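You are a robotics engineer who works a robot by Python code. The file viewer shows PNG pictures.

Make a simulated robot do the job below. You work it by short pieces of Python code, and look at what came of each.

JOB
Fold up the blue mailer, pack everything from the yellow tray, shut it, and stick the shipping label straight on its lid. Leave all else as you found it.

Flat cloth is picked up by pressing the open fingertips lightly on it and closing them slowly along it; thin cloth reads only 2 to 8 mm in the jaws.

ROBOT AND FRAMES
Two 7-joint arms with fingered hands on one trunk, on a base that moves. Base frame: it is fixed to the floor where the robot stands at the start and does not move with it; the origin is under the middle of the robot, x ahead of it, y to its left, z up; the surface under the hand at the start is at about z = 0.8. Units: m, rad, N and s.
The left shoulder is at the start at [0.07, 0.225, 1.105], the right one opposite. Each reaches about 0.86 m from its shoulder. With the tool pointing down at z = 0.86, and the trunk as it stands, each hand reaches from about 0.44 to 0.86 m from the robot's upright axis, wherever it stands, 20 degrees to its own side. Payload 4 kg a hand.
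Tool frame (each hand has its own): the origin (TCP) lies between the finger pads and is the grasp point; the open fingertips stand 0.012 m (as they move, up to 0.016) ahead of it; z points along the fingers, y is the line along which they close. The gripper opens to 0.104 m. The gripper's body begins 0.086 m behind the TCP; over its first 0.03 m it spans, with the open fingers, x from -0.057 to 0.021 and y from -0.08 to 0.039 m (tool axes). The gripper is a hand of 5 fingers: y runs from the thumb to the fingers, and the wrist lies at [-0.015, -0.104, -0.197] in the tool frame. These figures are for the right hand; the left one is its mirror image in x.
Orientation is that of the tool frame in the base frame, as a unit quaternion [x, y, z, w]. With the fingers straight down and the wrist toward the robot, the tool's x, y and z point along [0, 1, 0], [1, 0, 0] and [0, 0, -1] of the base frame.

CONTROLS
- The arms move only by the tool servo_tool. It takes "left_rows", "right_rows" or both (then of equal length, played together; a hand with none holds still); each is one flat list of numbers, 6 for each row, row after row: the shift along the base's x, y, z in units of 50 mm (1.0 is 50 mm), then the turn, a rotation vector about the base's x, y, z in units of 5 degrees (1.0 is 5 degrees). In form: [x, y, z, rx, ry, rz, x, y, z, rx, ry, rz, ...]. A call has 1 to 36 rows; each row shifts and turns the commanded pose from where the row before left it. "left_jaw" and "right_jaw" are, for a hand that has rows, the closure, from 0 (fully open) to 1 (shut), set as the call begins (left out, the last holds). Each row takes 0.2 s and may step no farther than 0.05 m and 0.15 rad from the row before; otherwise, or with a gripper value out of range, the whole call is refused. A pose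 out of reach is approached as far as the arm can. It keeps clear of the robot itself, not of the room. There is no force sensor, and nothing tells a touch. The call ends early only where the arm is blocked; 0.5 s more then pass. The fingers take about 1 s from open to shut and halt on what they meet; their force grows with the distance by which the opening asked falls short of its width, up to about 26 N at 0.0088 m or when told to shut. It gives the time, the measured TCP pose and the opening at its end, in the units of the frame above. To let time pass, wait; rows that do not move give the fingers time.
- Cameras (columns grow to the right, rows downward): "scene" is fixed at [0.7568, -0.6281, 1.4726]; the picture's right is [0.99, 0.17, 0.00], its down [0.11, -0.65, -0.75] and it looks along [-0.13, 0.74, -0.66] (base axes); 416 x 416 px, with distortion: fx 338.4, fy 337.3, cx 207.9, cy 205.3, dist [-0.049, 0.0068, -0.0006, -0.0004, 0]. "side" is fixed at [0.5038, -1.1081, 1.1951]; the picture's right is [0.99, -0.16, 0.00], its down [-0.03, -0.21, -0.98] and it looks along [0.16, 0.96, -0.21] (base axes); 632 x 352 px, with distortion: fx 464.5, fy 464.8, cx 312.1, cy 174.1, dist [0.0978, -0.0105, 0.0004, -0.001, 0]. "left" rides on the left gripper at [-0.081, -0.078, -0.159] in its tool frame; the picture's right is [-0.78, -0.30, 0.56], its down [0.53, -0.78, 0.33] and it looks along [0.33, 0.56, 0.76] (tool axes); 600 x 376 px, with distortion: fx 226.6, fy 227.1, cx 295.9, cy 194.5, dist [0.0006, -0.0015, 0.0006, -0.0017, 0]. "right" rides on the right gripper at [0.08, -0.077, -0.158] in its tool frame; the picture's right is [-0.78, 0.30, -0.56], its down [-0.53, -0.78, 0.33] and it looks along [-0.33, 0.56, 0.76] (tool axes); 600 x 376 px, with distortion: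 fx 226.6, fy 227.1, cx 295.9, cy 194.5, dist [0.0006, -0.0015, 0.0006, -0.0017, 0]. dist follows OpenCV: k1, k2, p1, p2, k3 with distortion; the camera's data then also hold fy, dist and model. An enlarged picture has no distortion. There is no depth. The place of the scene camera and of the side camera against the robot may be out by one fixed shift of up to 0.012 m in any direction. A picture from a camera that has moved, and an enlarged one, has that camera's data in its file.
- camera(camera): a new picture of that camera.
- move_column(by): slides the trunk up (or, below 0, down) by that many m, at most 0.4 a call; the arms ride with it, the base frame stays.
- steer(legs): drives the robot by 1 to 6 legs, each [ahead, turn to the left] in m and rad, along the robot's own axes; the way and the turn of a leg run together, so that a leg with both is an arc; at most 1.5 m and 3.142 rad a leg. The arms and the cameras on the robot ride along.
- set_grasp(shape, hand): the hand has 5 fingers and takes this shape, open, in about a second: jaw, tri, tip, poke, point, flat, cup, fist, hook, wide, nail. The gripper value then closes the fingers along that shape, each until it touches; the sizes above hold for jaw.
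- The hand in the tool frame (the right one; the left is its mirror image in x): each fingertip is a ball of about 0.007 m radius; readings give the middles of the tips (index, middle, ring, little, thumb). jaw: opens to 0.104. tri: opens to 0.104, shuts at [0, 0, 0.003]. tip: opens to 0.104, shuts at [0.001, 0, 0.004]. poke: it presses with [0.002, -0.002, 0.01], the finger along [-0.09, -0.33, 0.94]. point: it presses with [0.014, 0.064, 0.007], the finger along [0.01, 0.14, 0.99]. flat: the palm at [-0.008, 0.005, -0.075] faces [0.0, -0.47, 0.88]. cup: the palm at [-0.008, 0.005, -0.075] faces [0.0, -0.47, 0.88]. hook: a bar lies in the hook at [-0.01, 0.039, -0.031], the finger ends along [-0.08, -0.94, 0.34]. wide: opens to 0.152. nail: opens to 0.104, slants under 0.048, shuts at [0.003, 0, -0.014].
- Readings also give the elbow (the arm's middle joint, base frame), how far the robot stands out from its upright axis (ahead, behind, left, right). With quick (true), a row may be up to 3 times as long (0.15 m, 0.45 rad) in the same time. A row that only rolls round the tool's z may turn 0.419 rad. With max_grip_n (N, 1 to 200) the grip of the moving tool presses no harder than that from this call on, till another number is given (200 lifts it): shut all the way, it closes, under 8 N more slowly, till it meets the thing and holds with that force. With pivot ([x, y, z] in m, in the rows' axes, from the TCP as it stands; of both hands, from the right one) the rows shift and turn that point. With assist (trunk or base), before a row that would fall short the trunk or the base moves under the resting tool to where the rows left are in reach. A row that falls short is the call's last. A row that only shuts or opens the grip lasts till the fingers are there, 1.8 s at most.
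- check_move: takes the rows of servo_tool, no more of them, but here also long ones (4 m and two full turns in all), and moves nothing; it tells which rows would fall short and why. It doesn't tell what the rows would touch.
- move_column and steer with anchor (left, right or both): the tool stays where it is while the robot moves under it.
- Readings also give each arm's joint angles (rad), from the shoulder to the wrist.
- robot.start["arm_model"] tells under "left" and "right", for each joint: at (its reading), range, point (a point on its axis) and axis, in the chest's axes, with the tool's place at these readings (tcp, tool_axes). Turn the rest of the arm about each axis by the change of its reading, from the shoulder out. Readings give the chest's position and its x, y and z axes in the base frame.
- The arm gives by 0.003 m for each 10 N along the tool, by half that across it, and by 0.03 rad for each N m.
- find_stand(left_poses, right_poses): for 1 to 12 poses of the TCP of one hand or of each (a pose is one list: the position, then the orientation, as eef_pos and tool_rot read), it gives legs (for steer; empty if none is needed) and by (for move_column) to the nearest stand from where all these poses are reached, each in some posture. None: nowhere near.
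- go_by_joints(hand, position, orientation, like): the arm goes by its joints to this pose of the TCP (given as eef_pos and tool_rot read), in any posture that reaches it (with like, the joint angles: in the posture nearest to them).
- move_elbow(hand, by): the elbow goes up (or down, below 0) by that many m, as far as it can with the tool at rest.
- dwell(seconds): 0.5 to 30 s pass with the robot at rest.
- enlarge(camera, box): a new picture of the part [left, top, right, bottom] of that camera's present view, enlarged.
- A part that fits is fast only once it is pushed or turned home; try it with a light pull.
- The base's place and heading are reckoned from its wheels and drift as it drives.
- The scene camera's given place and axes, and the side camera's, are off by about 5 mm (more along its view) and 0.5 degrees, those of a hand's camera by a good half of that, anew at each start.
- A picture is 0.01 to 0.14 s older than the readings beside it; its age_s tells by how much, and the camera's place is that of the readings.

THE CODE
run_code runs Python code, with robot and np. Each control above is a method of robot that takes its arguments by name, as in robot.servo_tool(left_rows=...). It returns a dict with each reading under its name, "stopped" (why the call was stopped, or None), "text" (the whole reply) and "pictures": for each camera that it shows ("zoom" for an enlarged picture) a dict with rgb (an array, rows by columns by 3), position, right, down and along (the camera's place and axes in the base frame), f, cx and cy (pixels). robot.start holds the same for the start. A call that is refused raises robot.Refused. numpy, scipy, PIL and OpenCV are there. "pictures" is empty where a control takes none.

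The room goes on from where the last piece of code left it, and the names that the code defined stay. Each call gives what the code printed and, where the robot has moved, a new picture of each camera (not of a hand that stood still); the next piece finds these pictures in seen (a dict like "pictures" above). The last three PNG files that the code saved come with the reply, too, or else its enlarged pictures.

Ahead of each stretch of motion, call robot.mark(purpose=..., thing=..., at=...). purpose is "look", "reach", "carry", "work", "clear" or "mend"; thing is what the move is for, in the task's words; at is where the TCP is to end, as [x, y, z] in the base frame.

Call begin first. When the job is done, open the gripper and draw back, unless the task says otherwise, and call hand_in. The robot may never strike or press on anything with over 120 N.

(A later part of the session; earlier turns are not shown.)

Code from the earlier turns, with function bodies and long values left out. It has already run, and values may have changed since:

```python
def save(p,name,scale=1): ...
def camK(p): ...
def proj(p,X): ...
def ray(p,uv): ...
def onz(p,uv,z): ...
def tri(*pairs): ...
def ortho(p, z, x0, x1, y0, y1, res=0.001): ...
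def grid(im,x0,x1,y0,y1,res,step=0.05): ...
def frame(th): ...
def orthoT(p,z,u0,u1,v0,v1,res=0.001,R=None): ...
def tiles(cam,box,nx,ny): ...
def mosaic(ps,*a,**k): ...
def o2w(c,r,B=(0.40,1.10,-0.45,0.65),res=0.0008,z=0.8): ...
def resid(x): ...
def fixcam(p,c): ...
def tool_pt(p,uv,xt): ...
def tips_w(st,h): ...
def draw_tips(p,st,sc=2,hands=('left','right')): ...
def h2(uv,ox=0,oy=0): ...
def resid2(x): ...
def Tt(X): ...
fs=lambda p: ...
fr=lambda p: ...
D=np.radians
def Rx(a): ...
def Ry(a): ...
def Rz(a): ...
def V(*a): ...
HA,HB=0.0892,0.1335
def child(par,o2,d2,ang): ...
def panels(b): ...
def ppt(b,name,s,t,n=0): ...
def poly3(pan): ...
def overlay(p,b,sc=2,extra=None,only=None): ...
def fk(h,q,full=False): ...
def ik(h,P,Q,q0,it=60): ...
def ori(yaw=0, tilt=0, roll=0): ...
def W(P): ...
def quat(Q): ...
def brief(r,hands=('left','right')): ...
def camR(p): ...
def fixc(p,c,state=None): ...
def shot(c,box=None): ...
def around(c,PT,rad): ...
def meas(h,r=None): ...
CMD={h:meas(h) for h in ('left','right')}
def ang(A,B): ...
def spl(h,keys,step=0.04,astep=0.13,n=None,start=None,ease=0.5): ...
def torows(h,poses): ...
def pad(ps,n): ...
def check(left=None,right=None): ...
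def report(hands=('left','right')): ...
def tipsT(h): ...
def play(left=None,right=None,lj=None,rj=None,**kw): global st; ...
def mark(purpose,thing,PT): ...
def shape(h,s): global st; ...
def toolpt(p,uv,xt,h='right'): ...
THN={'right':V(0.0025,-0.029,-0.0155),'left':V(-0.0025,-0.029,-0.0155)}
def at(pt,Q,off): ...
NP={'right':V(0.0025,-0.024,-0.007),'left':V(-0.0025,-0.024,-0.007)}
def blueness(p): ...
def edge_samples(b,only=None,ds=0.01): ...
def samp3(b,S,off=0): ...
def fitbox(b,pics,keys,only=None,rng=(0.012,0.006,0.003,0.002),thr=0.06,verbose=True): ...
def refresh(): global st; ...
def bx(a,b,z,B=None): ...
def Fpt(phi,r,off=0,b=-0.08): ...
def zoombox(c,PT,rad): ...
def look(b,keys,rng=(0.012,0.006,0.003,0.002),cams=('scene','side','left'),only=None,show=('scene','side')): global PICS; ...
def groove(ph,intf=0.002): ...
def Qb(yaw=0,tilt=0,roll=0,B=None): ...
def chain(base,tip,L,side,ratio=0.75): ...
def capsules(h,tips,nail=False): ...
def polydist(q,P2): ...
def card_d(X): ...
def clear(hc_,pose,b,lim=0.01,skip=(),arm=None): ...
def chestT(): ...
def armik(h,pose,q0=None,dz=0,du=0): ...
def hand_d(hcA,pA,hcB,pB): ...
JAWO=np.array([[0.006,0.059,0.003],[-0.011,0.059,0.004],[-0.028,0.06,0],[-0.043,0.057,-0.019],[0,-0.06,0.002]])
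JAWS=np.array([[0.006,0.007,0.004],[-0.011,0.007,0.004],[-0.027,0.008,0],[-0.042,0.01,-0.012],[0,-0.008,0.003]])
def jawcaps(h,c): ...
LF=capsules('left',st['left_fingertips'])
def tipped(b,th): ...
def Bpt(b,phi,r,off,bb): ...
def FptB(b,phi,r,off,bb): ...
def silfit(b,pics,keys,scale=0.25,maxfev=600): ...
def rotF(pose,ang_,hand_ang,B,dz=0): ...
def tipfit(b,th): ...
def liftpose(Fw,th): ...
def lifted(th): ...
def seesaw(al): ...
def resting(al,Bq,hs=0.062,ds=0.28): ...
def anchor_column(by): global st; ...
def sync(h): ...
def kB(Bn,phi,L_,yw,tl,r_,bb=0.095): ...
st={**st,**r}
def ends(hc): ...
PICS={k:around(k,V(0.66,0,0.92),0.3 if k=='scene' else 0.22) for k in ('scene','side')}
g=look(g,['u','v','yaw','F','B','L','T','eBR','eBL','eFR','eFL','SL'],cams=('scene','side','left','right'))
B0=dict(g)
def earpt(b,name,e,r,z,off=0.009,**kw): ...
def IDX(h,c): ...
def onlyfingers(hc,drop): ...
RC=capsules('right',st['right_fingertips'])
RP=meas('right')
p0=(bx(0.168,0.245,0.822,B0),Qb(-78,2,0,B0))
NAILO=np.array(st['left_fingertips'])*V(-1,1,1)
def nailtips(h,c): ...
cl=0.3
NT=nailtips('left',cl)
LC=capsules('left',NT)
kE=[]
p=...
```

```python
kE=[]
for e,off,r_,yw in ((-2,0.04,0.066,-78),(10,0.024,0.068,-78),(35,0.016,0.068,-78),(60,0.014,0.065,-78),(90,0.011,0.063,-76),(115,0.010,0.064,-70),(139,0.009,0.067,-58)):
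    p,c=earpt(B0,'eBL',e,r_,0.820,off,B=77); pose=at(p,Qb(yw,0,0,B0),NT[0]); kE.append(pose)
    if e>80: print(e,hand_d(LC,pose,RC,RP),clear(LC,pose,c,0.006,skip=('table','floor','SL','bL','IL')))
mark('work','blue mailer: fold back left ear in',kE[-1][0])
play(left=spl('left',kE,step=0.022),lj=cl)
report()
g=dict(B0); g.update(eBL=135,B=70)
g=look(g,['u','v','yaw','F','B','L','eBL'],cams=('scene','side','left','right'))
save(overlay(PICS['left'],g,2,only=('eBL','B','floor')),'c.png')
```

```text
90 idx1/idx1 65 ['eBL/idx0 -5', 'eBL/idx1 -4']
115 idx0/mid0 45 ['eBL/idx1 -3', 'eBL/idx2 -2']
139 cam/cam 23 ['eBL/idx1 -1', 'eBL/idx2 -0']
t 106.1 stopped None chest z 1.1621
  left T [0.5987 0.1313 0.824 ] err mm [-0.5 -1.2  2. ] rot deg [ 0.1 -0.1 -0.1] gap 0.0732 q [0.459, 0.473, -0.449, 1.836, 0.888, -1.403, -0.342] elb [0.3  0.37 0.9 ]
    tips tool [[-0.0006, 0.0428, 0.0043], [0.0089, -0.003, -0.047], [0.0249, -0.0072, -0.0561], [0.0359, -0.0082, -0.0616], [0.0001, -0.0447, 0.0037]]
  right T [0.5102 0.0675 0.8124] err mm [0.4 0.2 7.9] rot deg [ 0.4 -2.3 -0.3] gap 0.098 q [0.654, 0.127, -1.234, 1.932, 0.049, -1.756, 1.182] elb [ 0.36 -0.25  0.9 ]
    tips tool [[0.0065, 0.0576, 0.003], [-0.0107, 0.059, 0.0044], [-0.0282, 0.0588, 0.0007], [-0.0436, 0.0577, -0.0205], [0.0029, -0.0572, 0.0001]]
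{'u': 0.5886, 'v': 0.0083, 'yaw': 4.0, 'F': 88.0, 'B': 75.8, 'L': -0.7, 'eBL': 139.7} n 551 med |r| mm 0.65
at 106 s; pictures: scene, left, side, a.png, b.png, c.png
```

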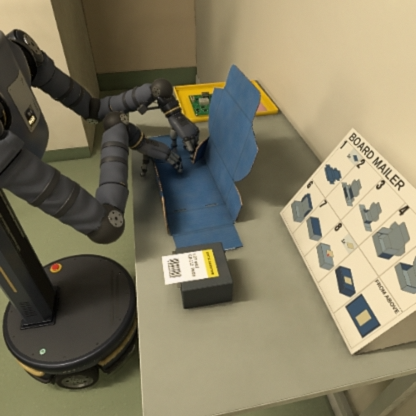

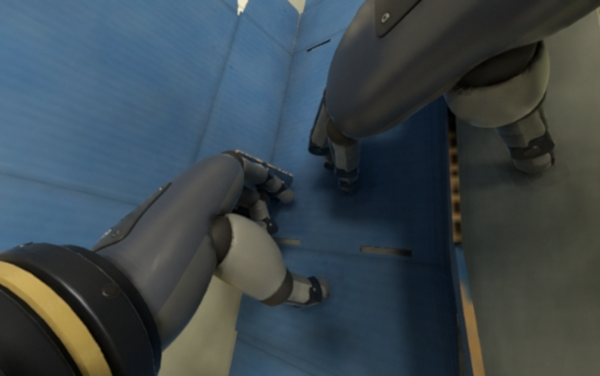

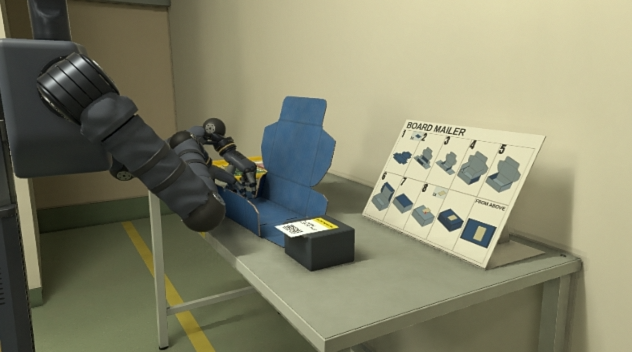

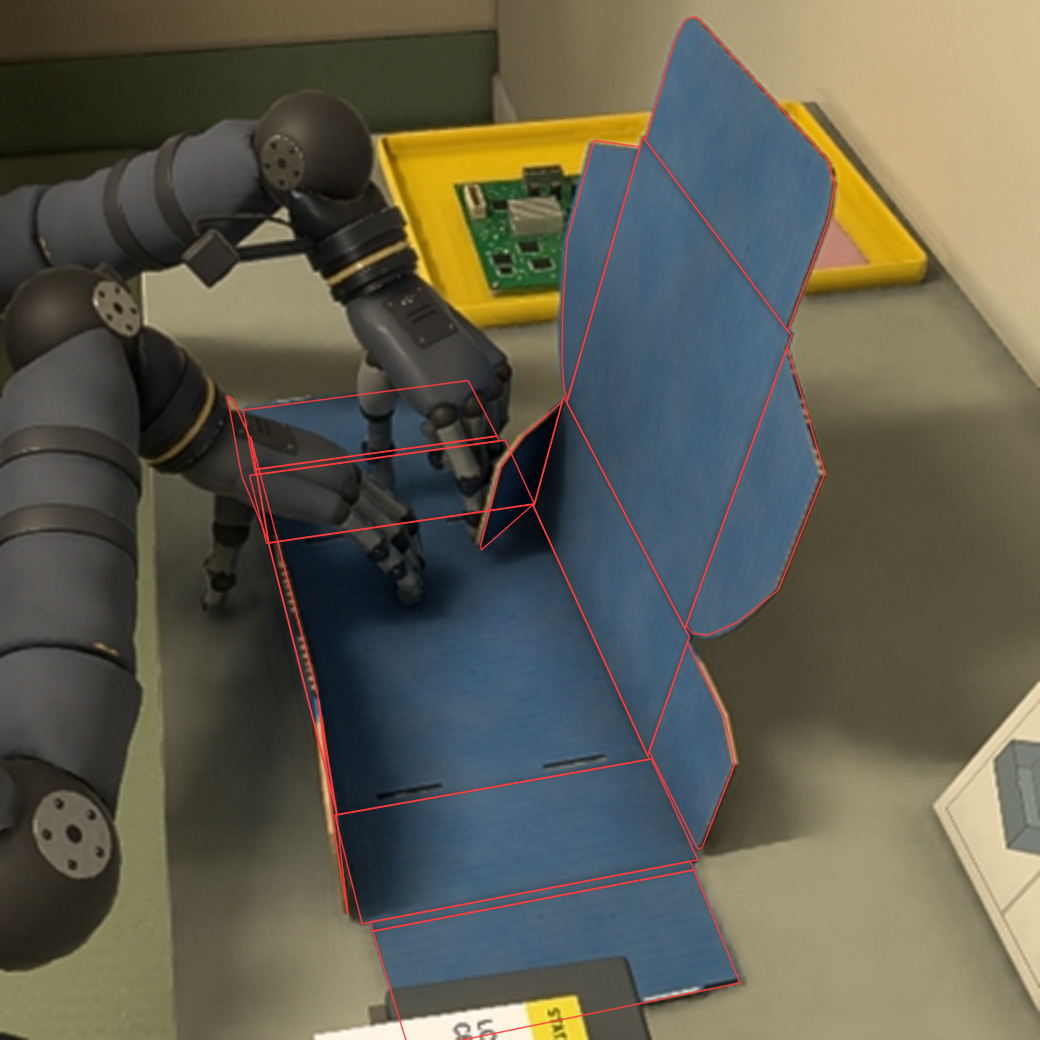

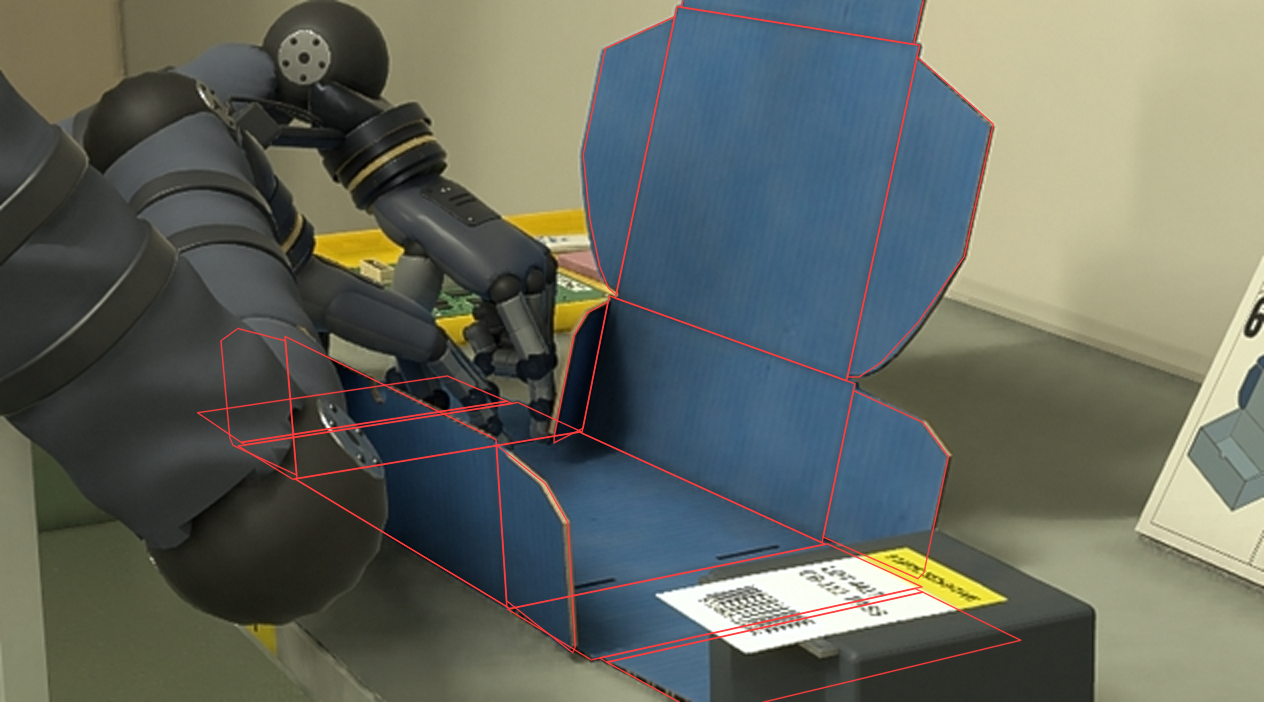

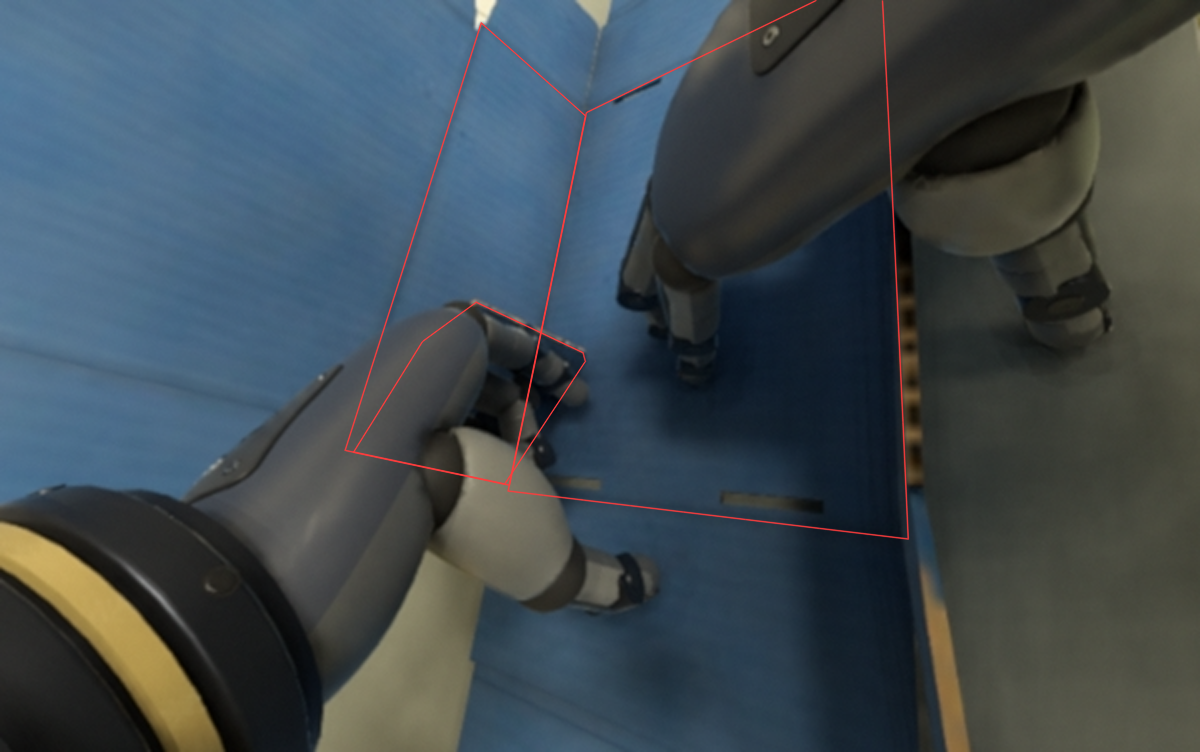

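```python
B0=dict(g)
ks=[]
for e,off,r_,yw in ((115,0.010,0.064,-70),(90,0.012,0.064,-76),(65,0.016,0.068,-78)):
    p,c=earpt(B0,'eBL',e,r_,0.820,off,B=76); ks.append(at(p,Qb(yw,0,0,B0),NT[0]))
La=spl('left',ks,step=0.025)
k2=[at(bx(-0.01,0.225,0.822,B0),Qb(-72,0,0,B0),NT[0]),at(bx(-0.085,0.245,0.824,B0),Qb(-58,0,0,B0),NT[0]),at(bx(-0.122,0.225,0.824,B0),Qb(-47,0,0,B0),NT[0])]
Lb=spl('left',k2,start=La[-1],n=9)
Qr=CMD['right'][1]; pr=CMD['right'][0]
kr=[(pr+V(-0.002,0,0.018),Qr),(bx(-0.077,-0.022,0.822,B0),Qr),(bx(-0.076,-0.03,0.8035,B0),Qr)]
Rb=[kr[0]]+spl('right',kr[1:2],start=kr[0],n=5)+spl('right',kr[2:],start=kr[1],n=3)
c=dict(B0); c.update(eBL=70)
for p in Lb: print(np.round(p[0],3),clear(LC,p,c,0.008,skip=('table','floor','SL','bL','IL')),hand_d(LC,p,RC,RP))
Lp=La+Lb; Rp=[CMD['right']]*len(La)+Rb
if check(left=Lp,right=Rp):
    mark('reach','blue mailer: front left ear',Lp[-1][0])
    play(left=Lp,right=Rp); report()
    g=dict(B0); g.update(eBL=72)
    g=look(g,['u','v','yaw','F','B','L','eBL','eFL'],cams=('scene','side','left','right'))
    save(overlay(PICS['left'],g,2,only=('eBL','B','floor','eFL')),'c.png')
```

```text
[0.589 0.243 0.823] [] idx0/idx0 106
[0.572 0.26  0.823] [] idx0/idx0 117
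[0.551 0.272 0.824] [] idx0/idx0 126
[0.526 0.277 0.825] [] cam/cam 127
[0.497 0.281 0.825] [] idx0/cam 122
[0.47  0.282 0.826] [] idx0/cam 111
[0.449 0.28  0.826] [] idx0/cam 102
[0.433 0.268 0.826] [] idx0/cam 90
[0.42  0.255 0.826] [] idx0/cam 78
check(14 rows): every row is in reach
t 112.3 stopped None chest z 1.1624
  left T [0.419  0.2544 0.8259] err mm [-1.2 -0.2 -0.1] rot deg [-0.  -0.4  0.2] gap 0.0751 q [-0.403, 0.81, 0.164, 2.407, 1.007, -1.232, -0.255] elb [0.08 0.47 0.95]
    tips tool [[-0.0007, 0.0436, 0.0045], [0.0089, -0.003, -0.047], [0.0249, -0.0072, -0.0561], [0.0359, -0.0082, -0.0616], [0.0001, -0.0447, 0.0037]]
  right T [ 0.5144 -0.0228  0.8121] err mm [-0.5  4.1  8.6] rot deg [ 0.5 -2.3  0.4] gap 0.0965 q [0.597, 0.403, -1.134, 2.133, 0.129, -1.676, 1.114] elb [ 0.34 -0.34  0.91]
    tips tool [[0.0065, 0.0576, 0.003], [-0.0094, 0.0588, 0.0027], [-0.0282, 0.0588, 0.0007], [-0.0436, 0.0577, -0.0205], [-0.0006, -0.0597, 0.0017]]
{'u': 0.5953, 'v': 0.0015, 'yaw': 6.2, 'F': 80.0, 'B': 70.8, 'L': -1.0, 'eBL': 74.6, 'eFL': -6.0} n 599 med |r| mm 0.72
at 112 s; pictures: scene, right, left, side, a.png, b.png, c.png
```

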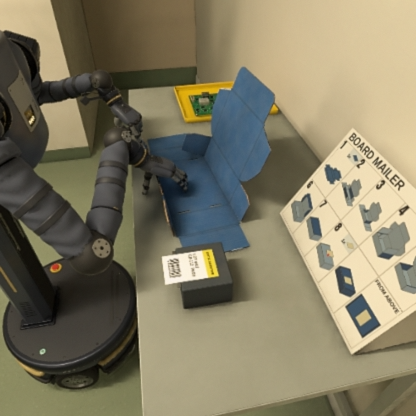

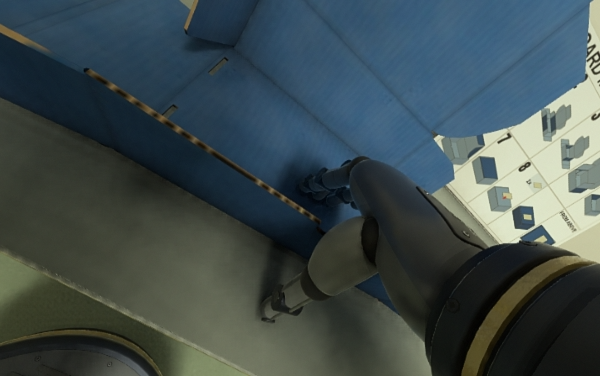

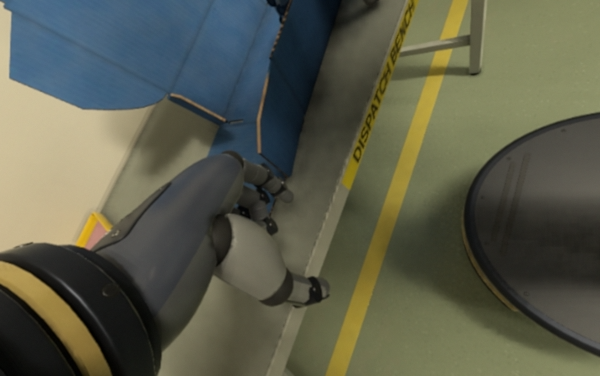

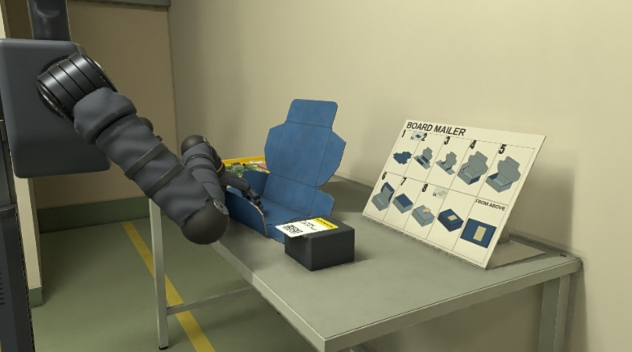

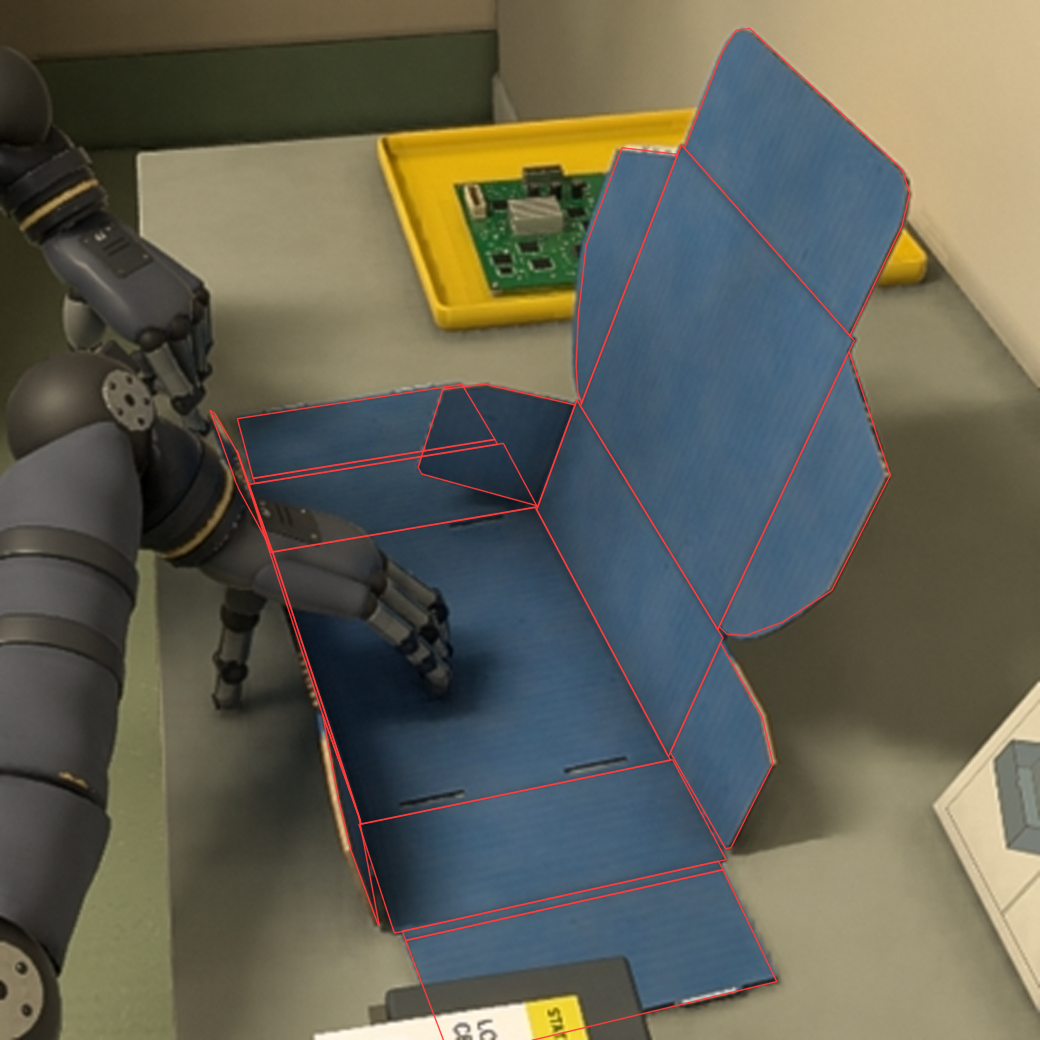

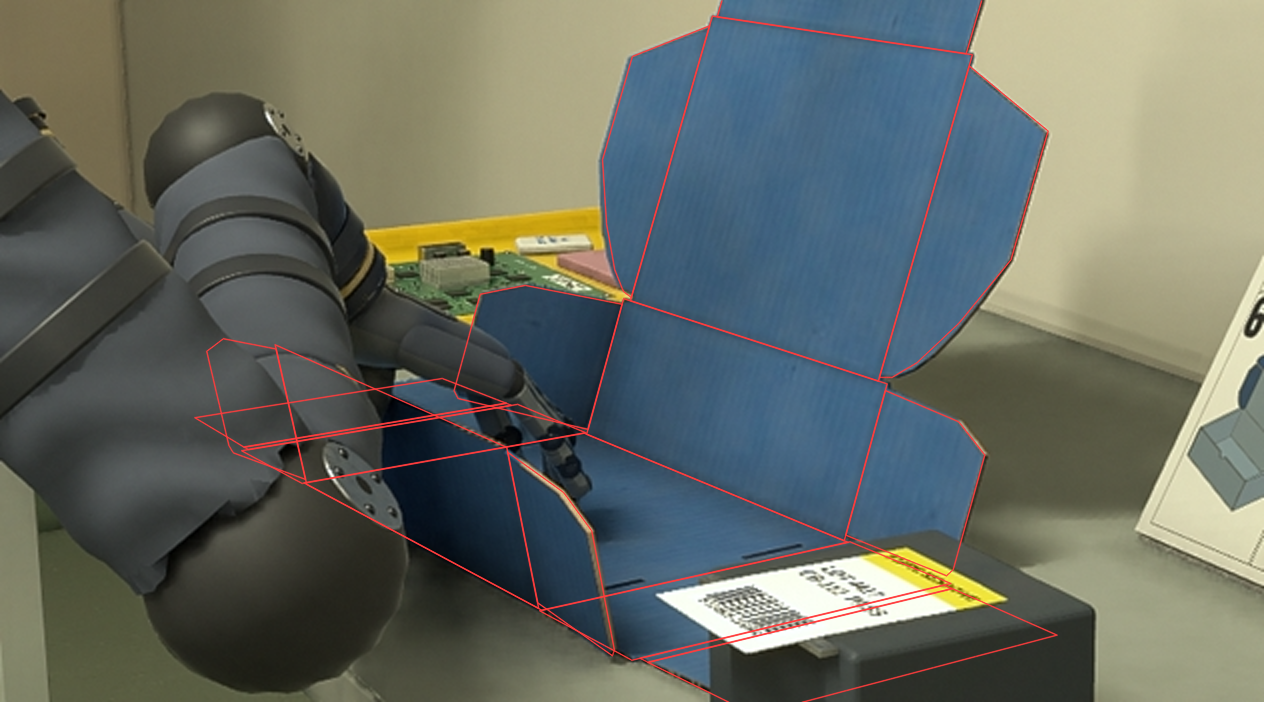

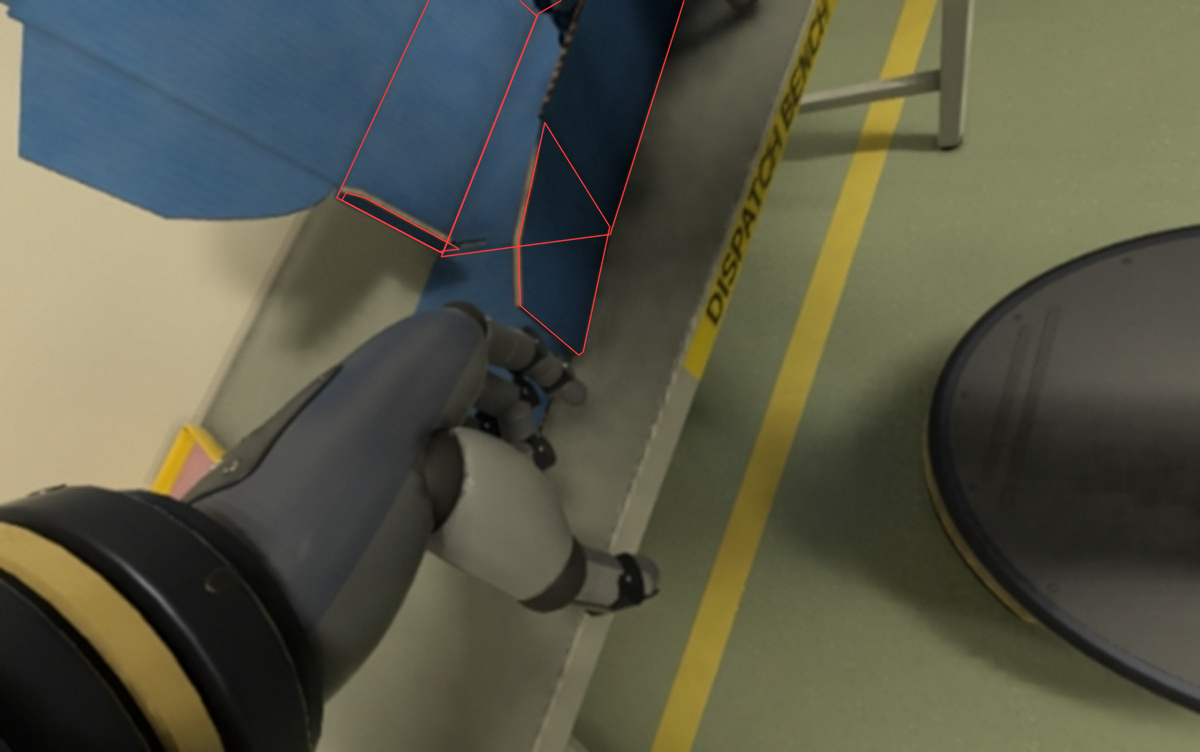

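```python
B0=dict(g); box=dict(g); RC=capsules('right',st['right_fingertips']); RP=meas('right'); LC=capsules('left',st['left_fingertips']); NT=np.array(st['left_fingertips'])
kE=[]
for e,off,r_,yw in ((-6,0.024,0.068,-47),(12,0.014,0.068,-50),(35,0.013,0.068,-58),(60,0.012,0.066,-68),(90,0.011,0.062,-75),(115,0.010,0.062,-80),(140,0.009,0.066,-85)):
    p,c=earpt(B0,'eFL',e,r_,0.820,off,F=84); pose=at(p,Qb(yw,0,0,B0),NT[0]); kE.append(pose)
    q,er,arm=armik('left',pose)
    print(e,np.round(pose[0],3),'ik',round(er,4),np.round(q,2),'hands',hand_d(LC,pose,RC,RP))
    for Bv in (80,92):
        c['F']=Bv; print('      F',Bv,clear(LC,pose,c,0.012,skip=('table','floor','SL','bL','IL'),arm=arm))
check(left=spl('left',kE,step=0.022))
```

```text
-6 [0.42  0.212 0.824] ik 0.0 [-0.25  0.97 -0.16  2.46  0.82 -1.12  0.08] hands idx0/cam 118
      F 80 ['eFL/mid0 2', 'eFL/ring_f0 2']
      F 92 ['eFL/ring_f0 11', 'eFL/ring_f1 12']
12 [0.453 0.221 0.824] ik 0.0 [-0.1   1.   -0.22  2.35  0.95 -1.11 -0.02] hands idx0/cam 131
      F 80 ['eFL/mid0 -5', 'eFL/mid1 -3']
      F 92 ['eFL/mid0 8', 'eFL/idx2 8']
35 [0.486 0.222 0.824] ik 0.0 [ 0.1   0.99 -0.34  2.2   1.11 -1.12 -0.22] hands idx0/cam 142
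      F 80 ['eFL/mid0 -1', 'eFL/idx0 -1']
      F 92 ['eFL/idx1 6', 'eFL/idx2 7']
60 [0.517 0.209 0.824] ik 0.0 [ 0.32  0.94 -0.5   2.05  1.25 -1.16 -0.43] hands idx0/cam 144
      F 80 ['eFL/idx0 -1', 'eFL/idx1 -1']
      F 92 ['eFL/idx1 3', 'eFL/idx2 4']
90 [0.536 0.18  0.824] ik 0.0 [ 0.48  0.86 -0.63  1.95  1.29 -1.2  -0.52] hands idx0/idx0 127
      F 80 ['eFL/idx1 -1', 'eFL/idx0 -0']
      F 92 ['eFL/idx1 -1', 'eFL/idx0 -0']
115 [0.541 0.153 0.824] ik 0.0 [ 0.57  0.8  -0.72  1.91  1.31 -1.22 -0.56] hands idx0/idx0 100
      F 80 ['eFL/idx1 -0', 'eFL/idx0 0', 'eBL/lit0 11']
      F 92 ['eFL/idx0 -5', 'eFL/idx1 -4', 'eBL/lit0 11']
140 [0.537 0.125 0.824] ik 0.0 [ 0.63  0.75 -0.8   1.9   1.32 -1.23 -0.58] hands idx0/idx0 72
      F 80 ['eFL/idx1 -0', 'eFL/idx0 0']
      F 92 ['eFL/idx0 -9', 'eFL/idx1 -8']
check(12 rows): every row is in reach
at 112 s; pictures: scene, side
```

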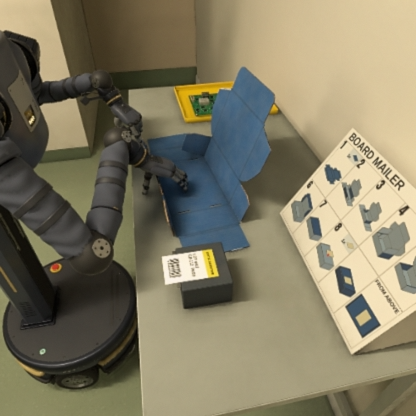

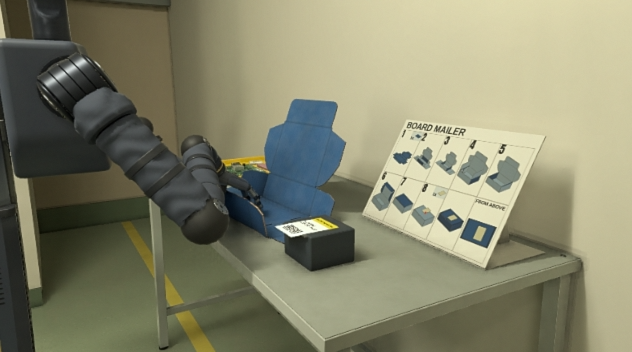

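```python
mark('work','blue mailer: fold front left ear in',kE[-1][0])
Lp=spl('left',kE,step=0.022); play(left=Lp+[Lp[-1]]*2)
gm=look(dict(B0,eFL=138),['F','eFL'],cams=('scene','left','right'),show=('scene',)); 
ks=[]
for e,off,r_,yw in ((115,0.010,0.062,-80),(90,0.012,0.064,-80),(65,0.016,0.068,-82)):
    p,c=earpt(B0,'eFL',e,r_,0.821,off,F=82); ks.append(at(p,Qb(yw,0,0,B0),NT[0]))
ks.append(at(bx(-0.012,0.322,0.815,B0),Qb(-90,7,0,B0),NP['left']))
mark('reach','blue mailer: left side wall edge',ks[-1][0])
La=spl('left',ks[:3],step=0.025)
play(left=La)
play(left=spl('left',ks[3:],step=0.03),lj=0.6)
report()
g=dict(B0); g.update(eFL=74)
g=look(g,['u','v','yaw','F','B','L','eBL','eFL'],cams=('scene','side','left','right'),show=('scene',))
save(overlay(PICS['left'],g,2,only=('eBL','floor','eFL','SL','IL')),'c.png')
```

```text
{'F': 81.4, 'eFL': 140.0} n 434 med |r| mm 0.74
t 118.4 stopped None chest z 1.1618
  left T [0.5539 0.2954 0.8135] err mm [ 0.2 -0.6  2.5] rot deg [-0.2 -0.   0.4] gap 0.0419 q [0.344, 0.794, -0.215, 1.585, 1.571, -1.527, -1.237] elb [0.25 0.46 0.95]
    tips tool [[-0.0015, 0.0279, -0.0146], [0.0089, -0.003, -0.047], [0.0249, -0.0072, -0.0561], [0.0359, -0.0082, -0.0616], [-0.0013, -0.0274, -0.0154]]
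  right T [ 0.5161 -0.0244  0.8124] err mm [1.2 2.5 8.9] rot deg [ 0.4 -2.5  0.3] gap 0.0927 q [0.595, 0.407, -1.133, 2.131, 0.127, -1.67, 1.114] elb [ 0.34 -0.34  0.91]
    tips tool [[0.0065, 0.0576, 0.003], [-0.0107, 0.0587, 0.004], [-0.0282, 0.0588, 0.0007], [-0.0436, 0.0577, -0.0205], [0.0008, -0.0559, 0.0011]]
{'u': 0.5954, 'v': 0.0012, 'yaw': 6.2, 'F': 81.2, 'B': 70.6, 'L': -0.8, 'eBL': 74.5, 'eFL': 72.5} n 655 med |r| mm 0.68
at 119 s; pictures: scene, right, left, side, a.png, c.png
```

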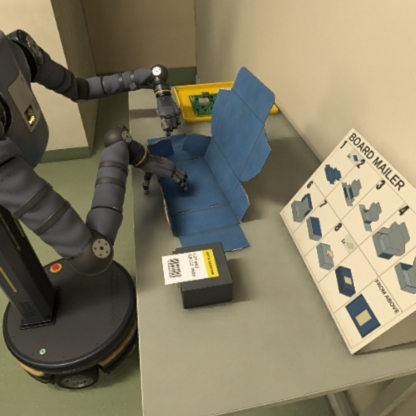

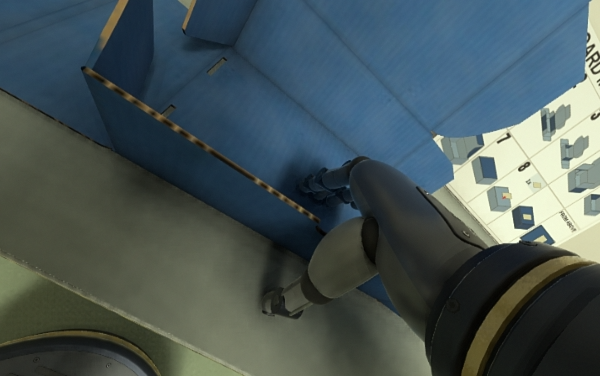

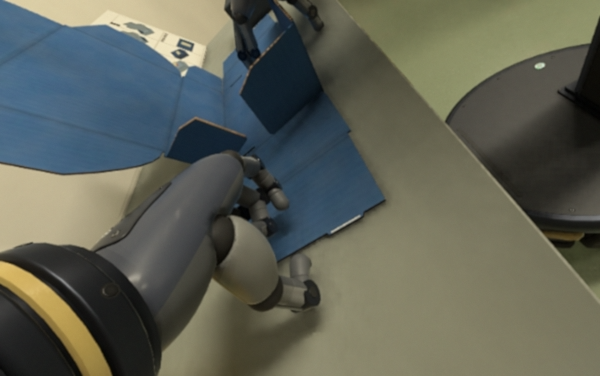

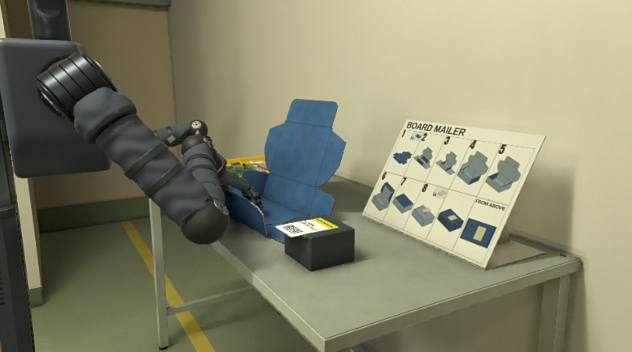

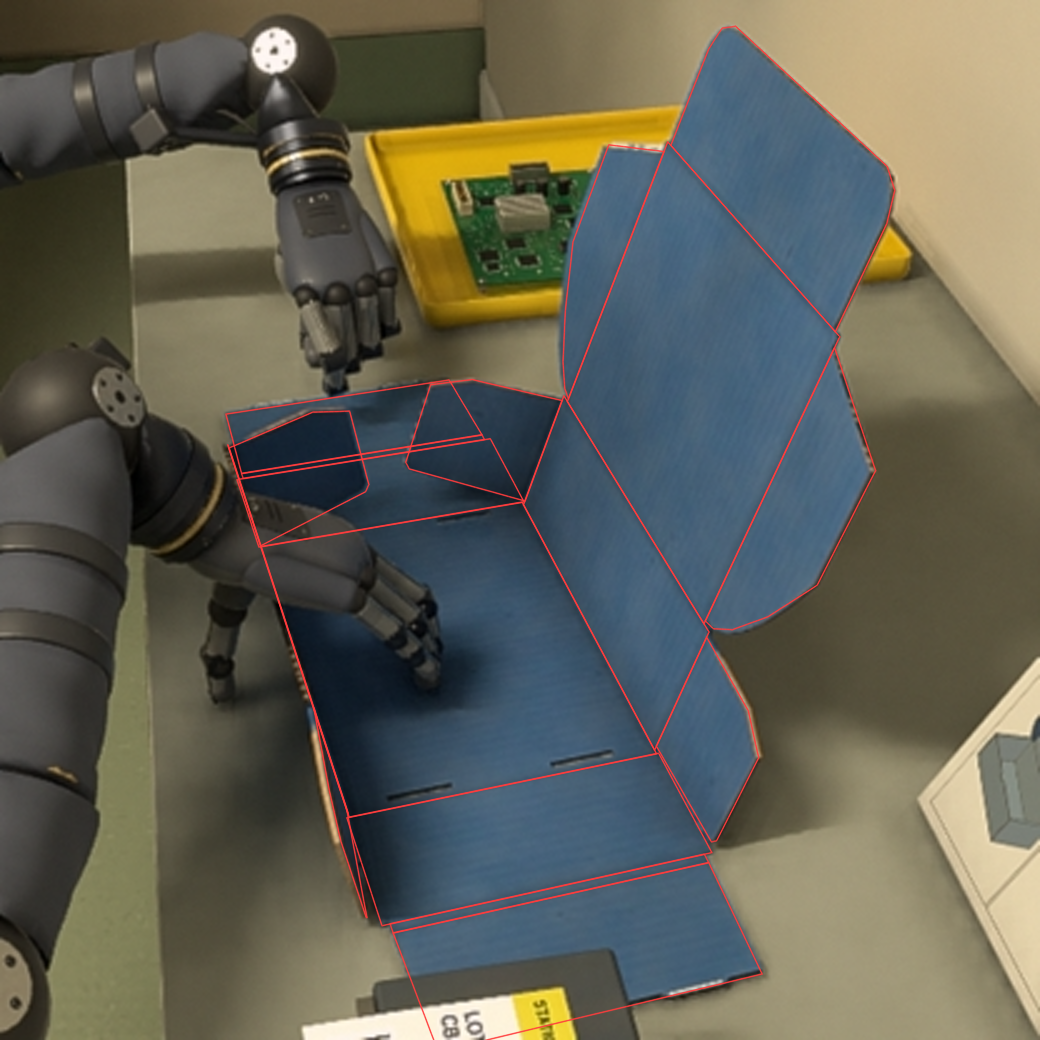

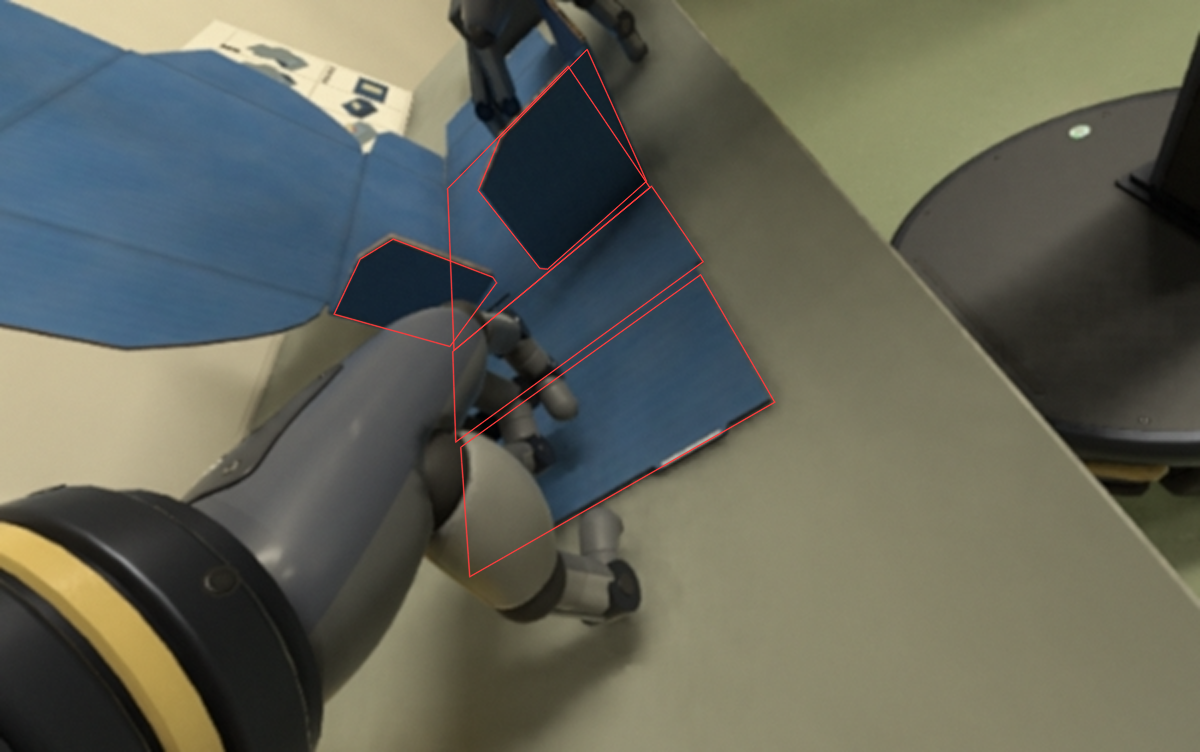

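```python
B0=dict(g); box=dict(g)
def Spt(b,s,phi,r,off,aa):
    p=D(phi); return bx(aa,s*(HB+r*np.cos(p)+off*np.sin(p)),0.8015+r*np.sin(p)-off*np.cos(p),b)
Qn=Qb(-90,7,0,B0); aa=-0.010
k=[at(bx(aa,0.314,0.7985,B0),Qn,NP['left'])]
Lp=spl('left',k,n=3)
Lp+=spl('left',[at(bx(aa,0.2995,0.7985,B0),Qn,NP['left'])],start=Lp[-1],n=3)
Lp+=[at(Spt(B0,1,p,r,0.003,aa),Qb(-90,t,0,B0),NP['left']) for p,r,t in ((2,0.166,7),(5,0.1657,7),(9,0.1654,7),(14,0.165,8),(20,0.1643,9))]
mark('work','blue mailer: raise left side wall',Lp[-1][0])
play(left=Lp); report(('left',))
g=dict(B0); g.update(SL=16,bL=3,IL=3)
g=look(g,['u','v','yaw','SL','IL'],cams=('scene','side','left','right'),show=('scene',))
save(overlay(PICS['left'],g,2,only=('floor','SL','IL')),'c.png')
```

```text
t 121.2 stopped None chest z 1.1619
  left T [0.5596 0.2633 0.8521] err mm [0.3 0.3 0.4] rot deg [-0.  -0.3  0.1] gap 0.0426 q [0.403, 0.77, -0.223, 1.665, 1.583, -1.546, -1.117] elb [0.26 0.45 0.95]
    tips tool [[-0.0015, 0.0279, -0.0146], [0.0089, -0.003, -0.047], [0.0249, -0.0072, -0.0561], [0.0359, -0.0082, -0.0616], [-0.0013, -0.0274, -0.0154]]
{'u': 0.597, 'v': -0.0014, 'yaw': 6.4, 'SL': 20.4, 'IL': -10.1} n 634 med |r| mm 0.91
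at 121 s; pictures: scene, right, left, side, a.png, c.png
```

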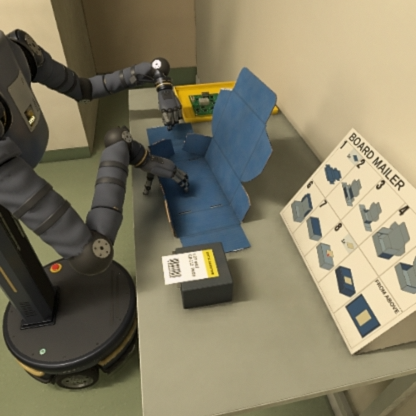

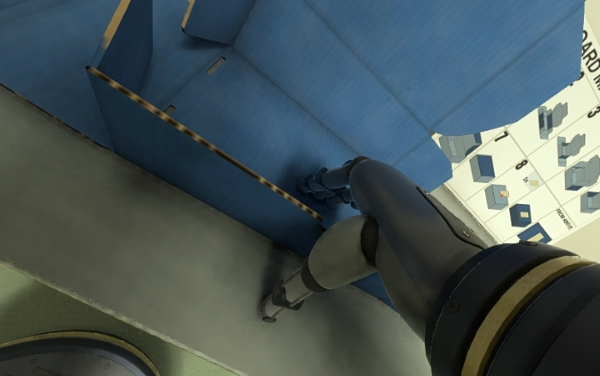

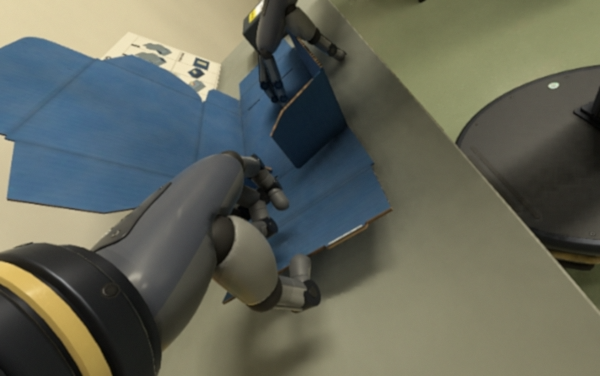

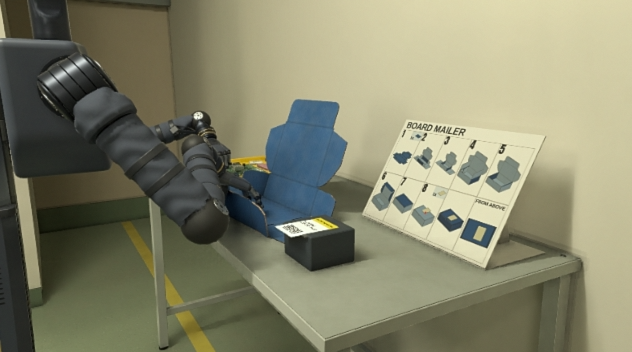

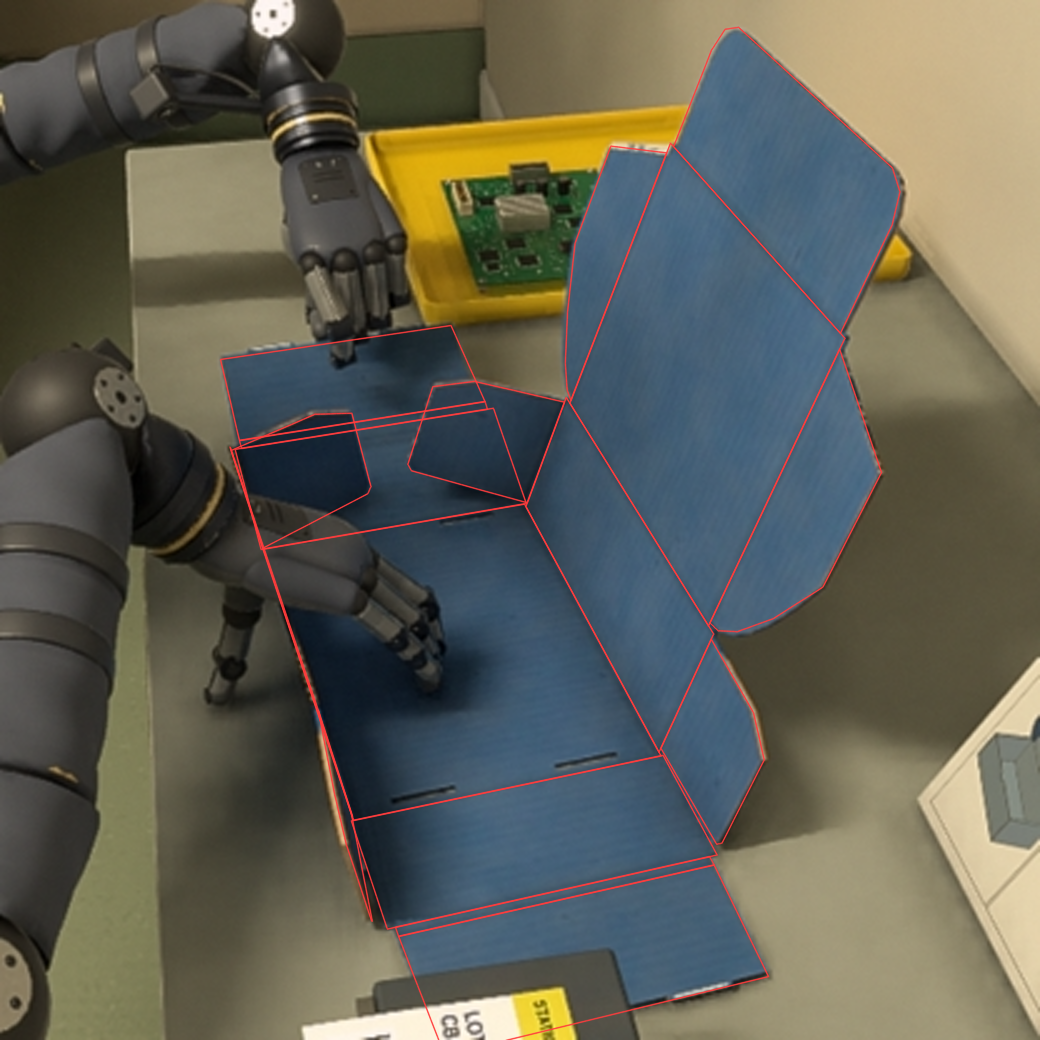

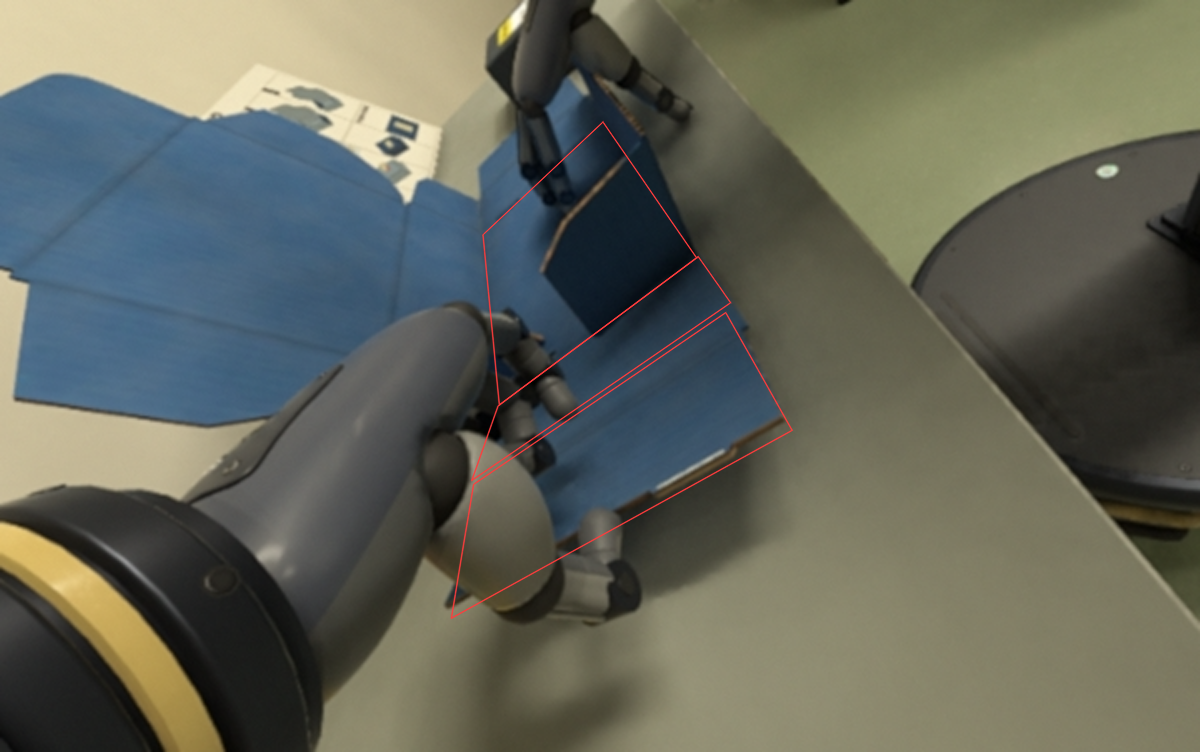

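```python
g=dict(B0); g.update(SL=9,bL=9,IL=10,u=0.596,v=-0.001)
g=look(g,['u','v','yaw','SL','IL'],cams=('scene','side','left','right'),show=('scene',),rng=(0.006,0.003,0.002))
save(overlay(PICS['left'],g,2,only=('floor','SL','IL')),'c.png')
e=ppt(g,'IL',0,0.0808); P,Q=meas('left'); print(e,P+Q@NP['left'],P+Q@THN['left'])
def toB(X,b): return Rz(-D(b['yaw']))@(np.asarray(X)-V(b['u'],b['v'],0))
print(toB(e,g),toB(P+Q@NP['left'],g))
```

```text
{'u': 0.597, 'v': -0.0013, 'yaw': 6.4, 'SL': 7.5, 'IL': 13.4} n 636 med |r| mm 0.80
[0.56427991 0.28955828 0.85446862] [0.55442489 0.28771004 0.85523028] [0.55370032 0.29394141 0.86283916]
[1.39742805e-16 2.92700919e-01 8.54468620e-01] [-0.00999977  0.29196474  0.85523028]
at 121 s; pictures: a.png, c.png
```

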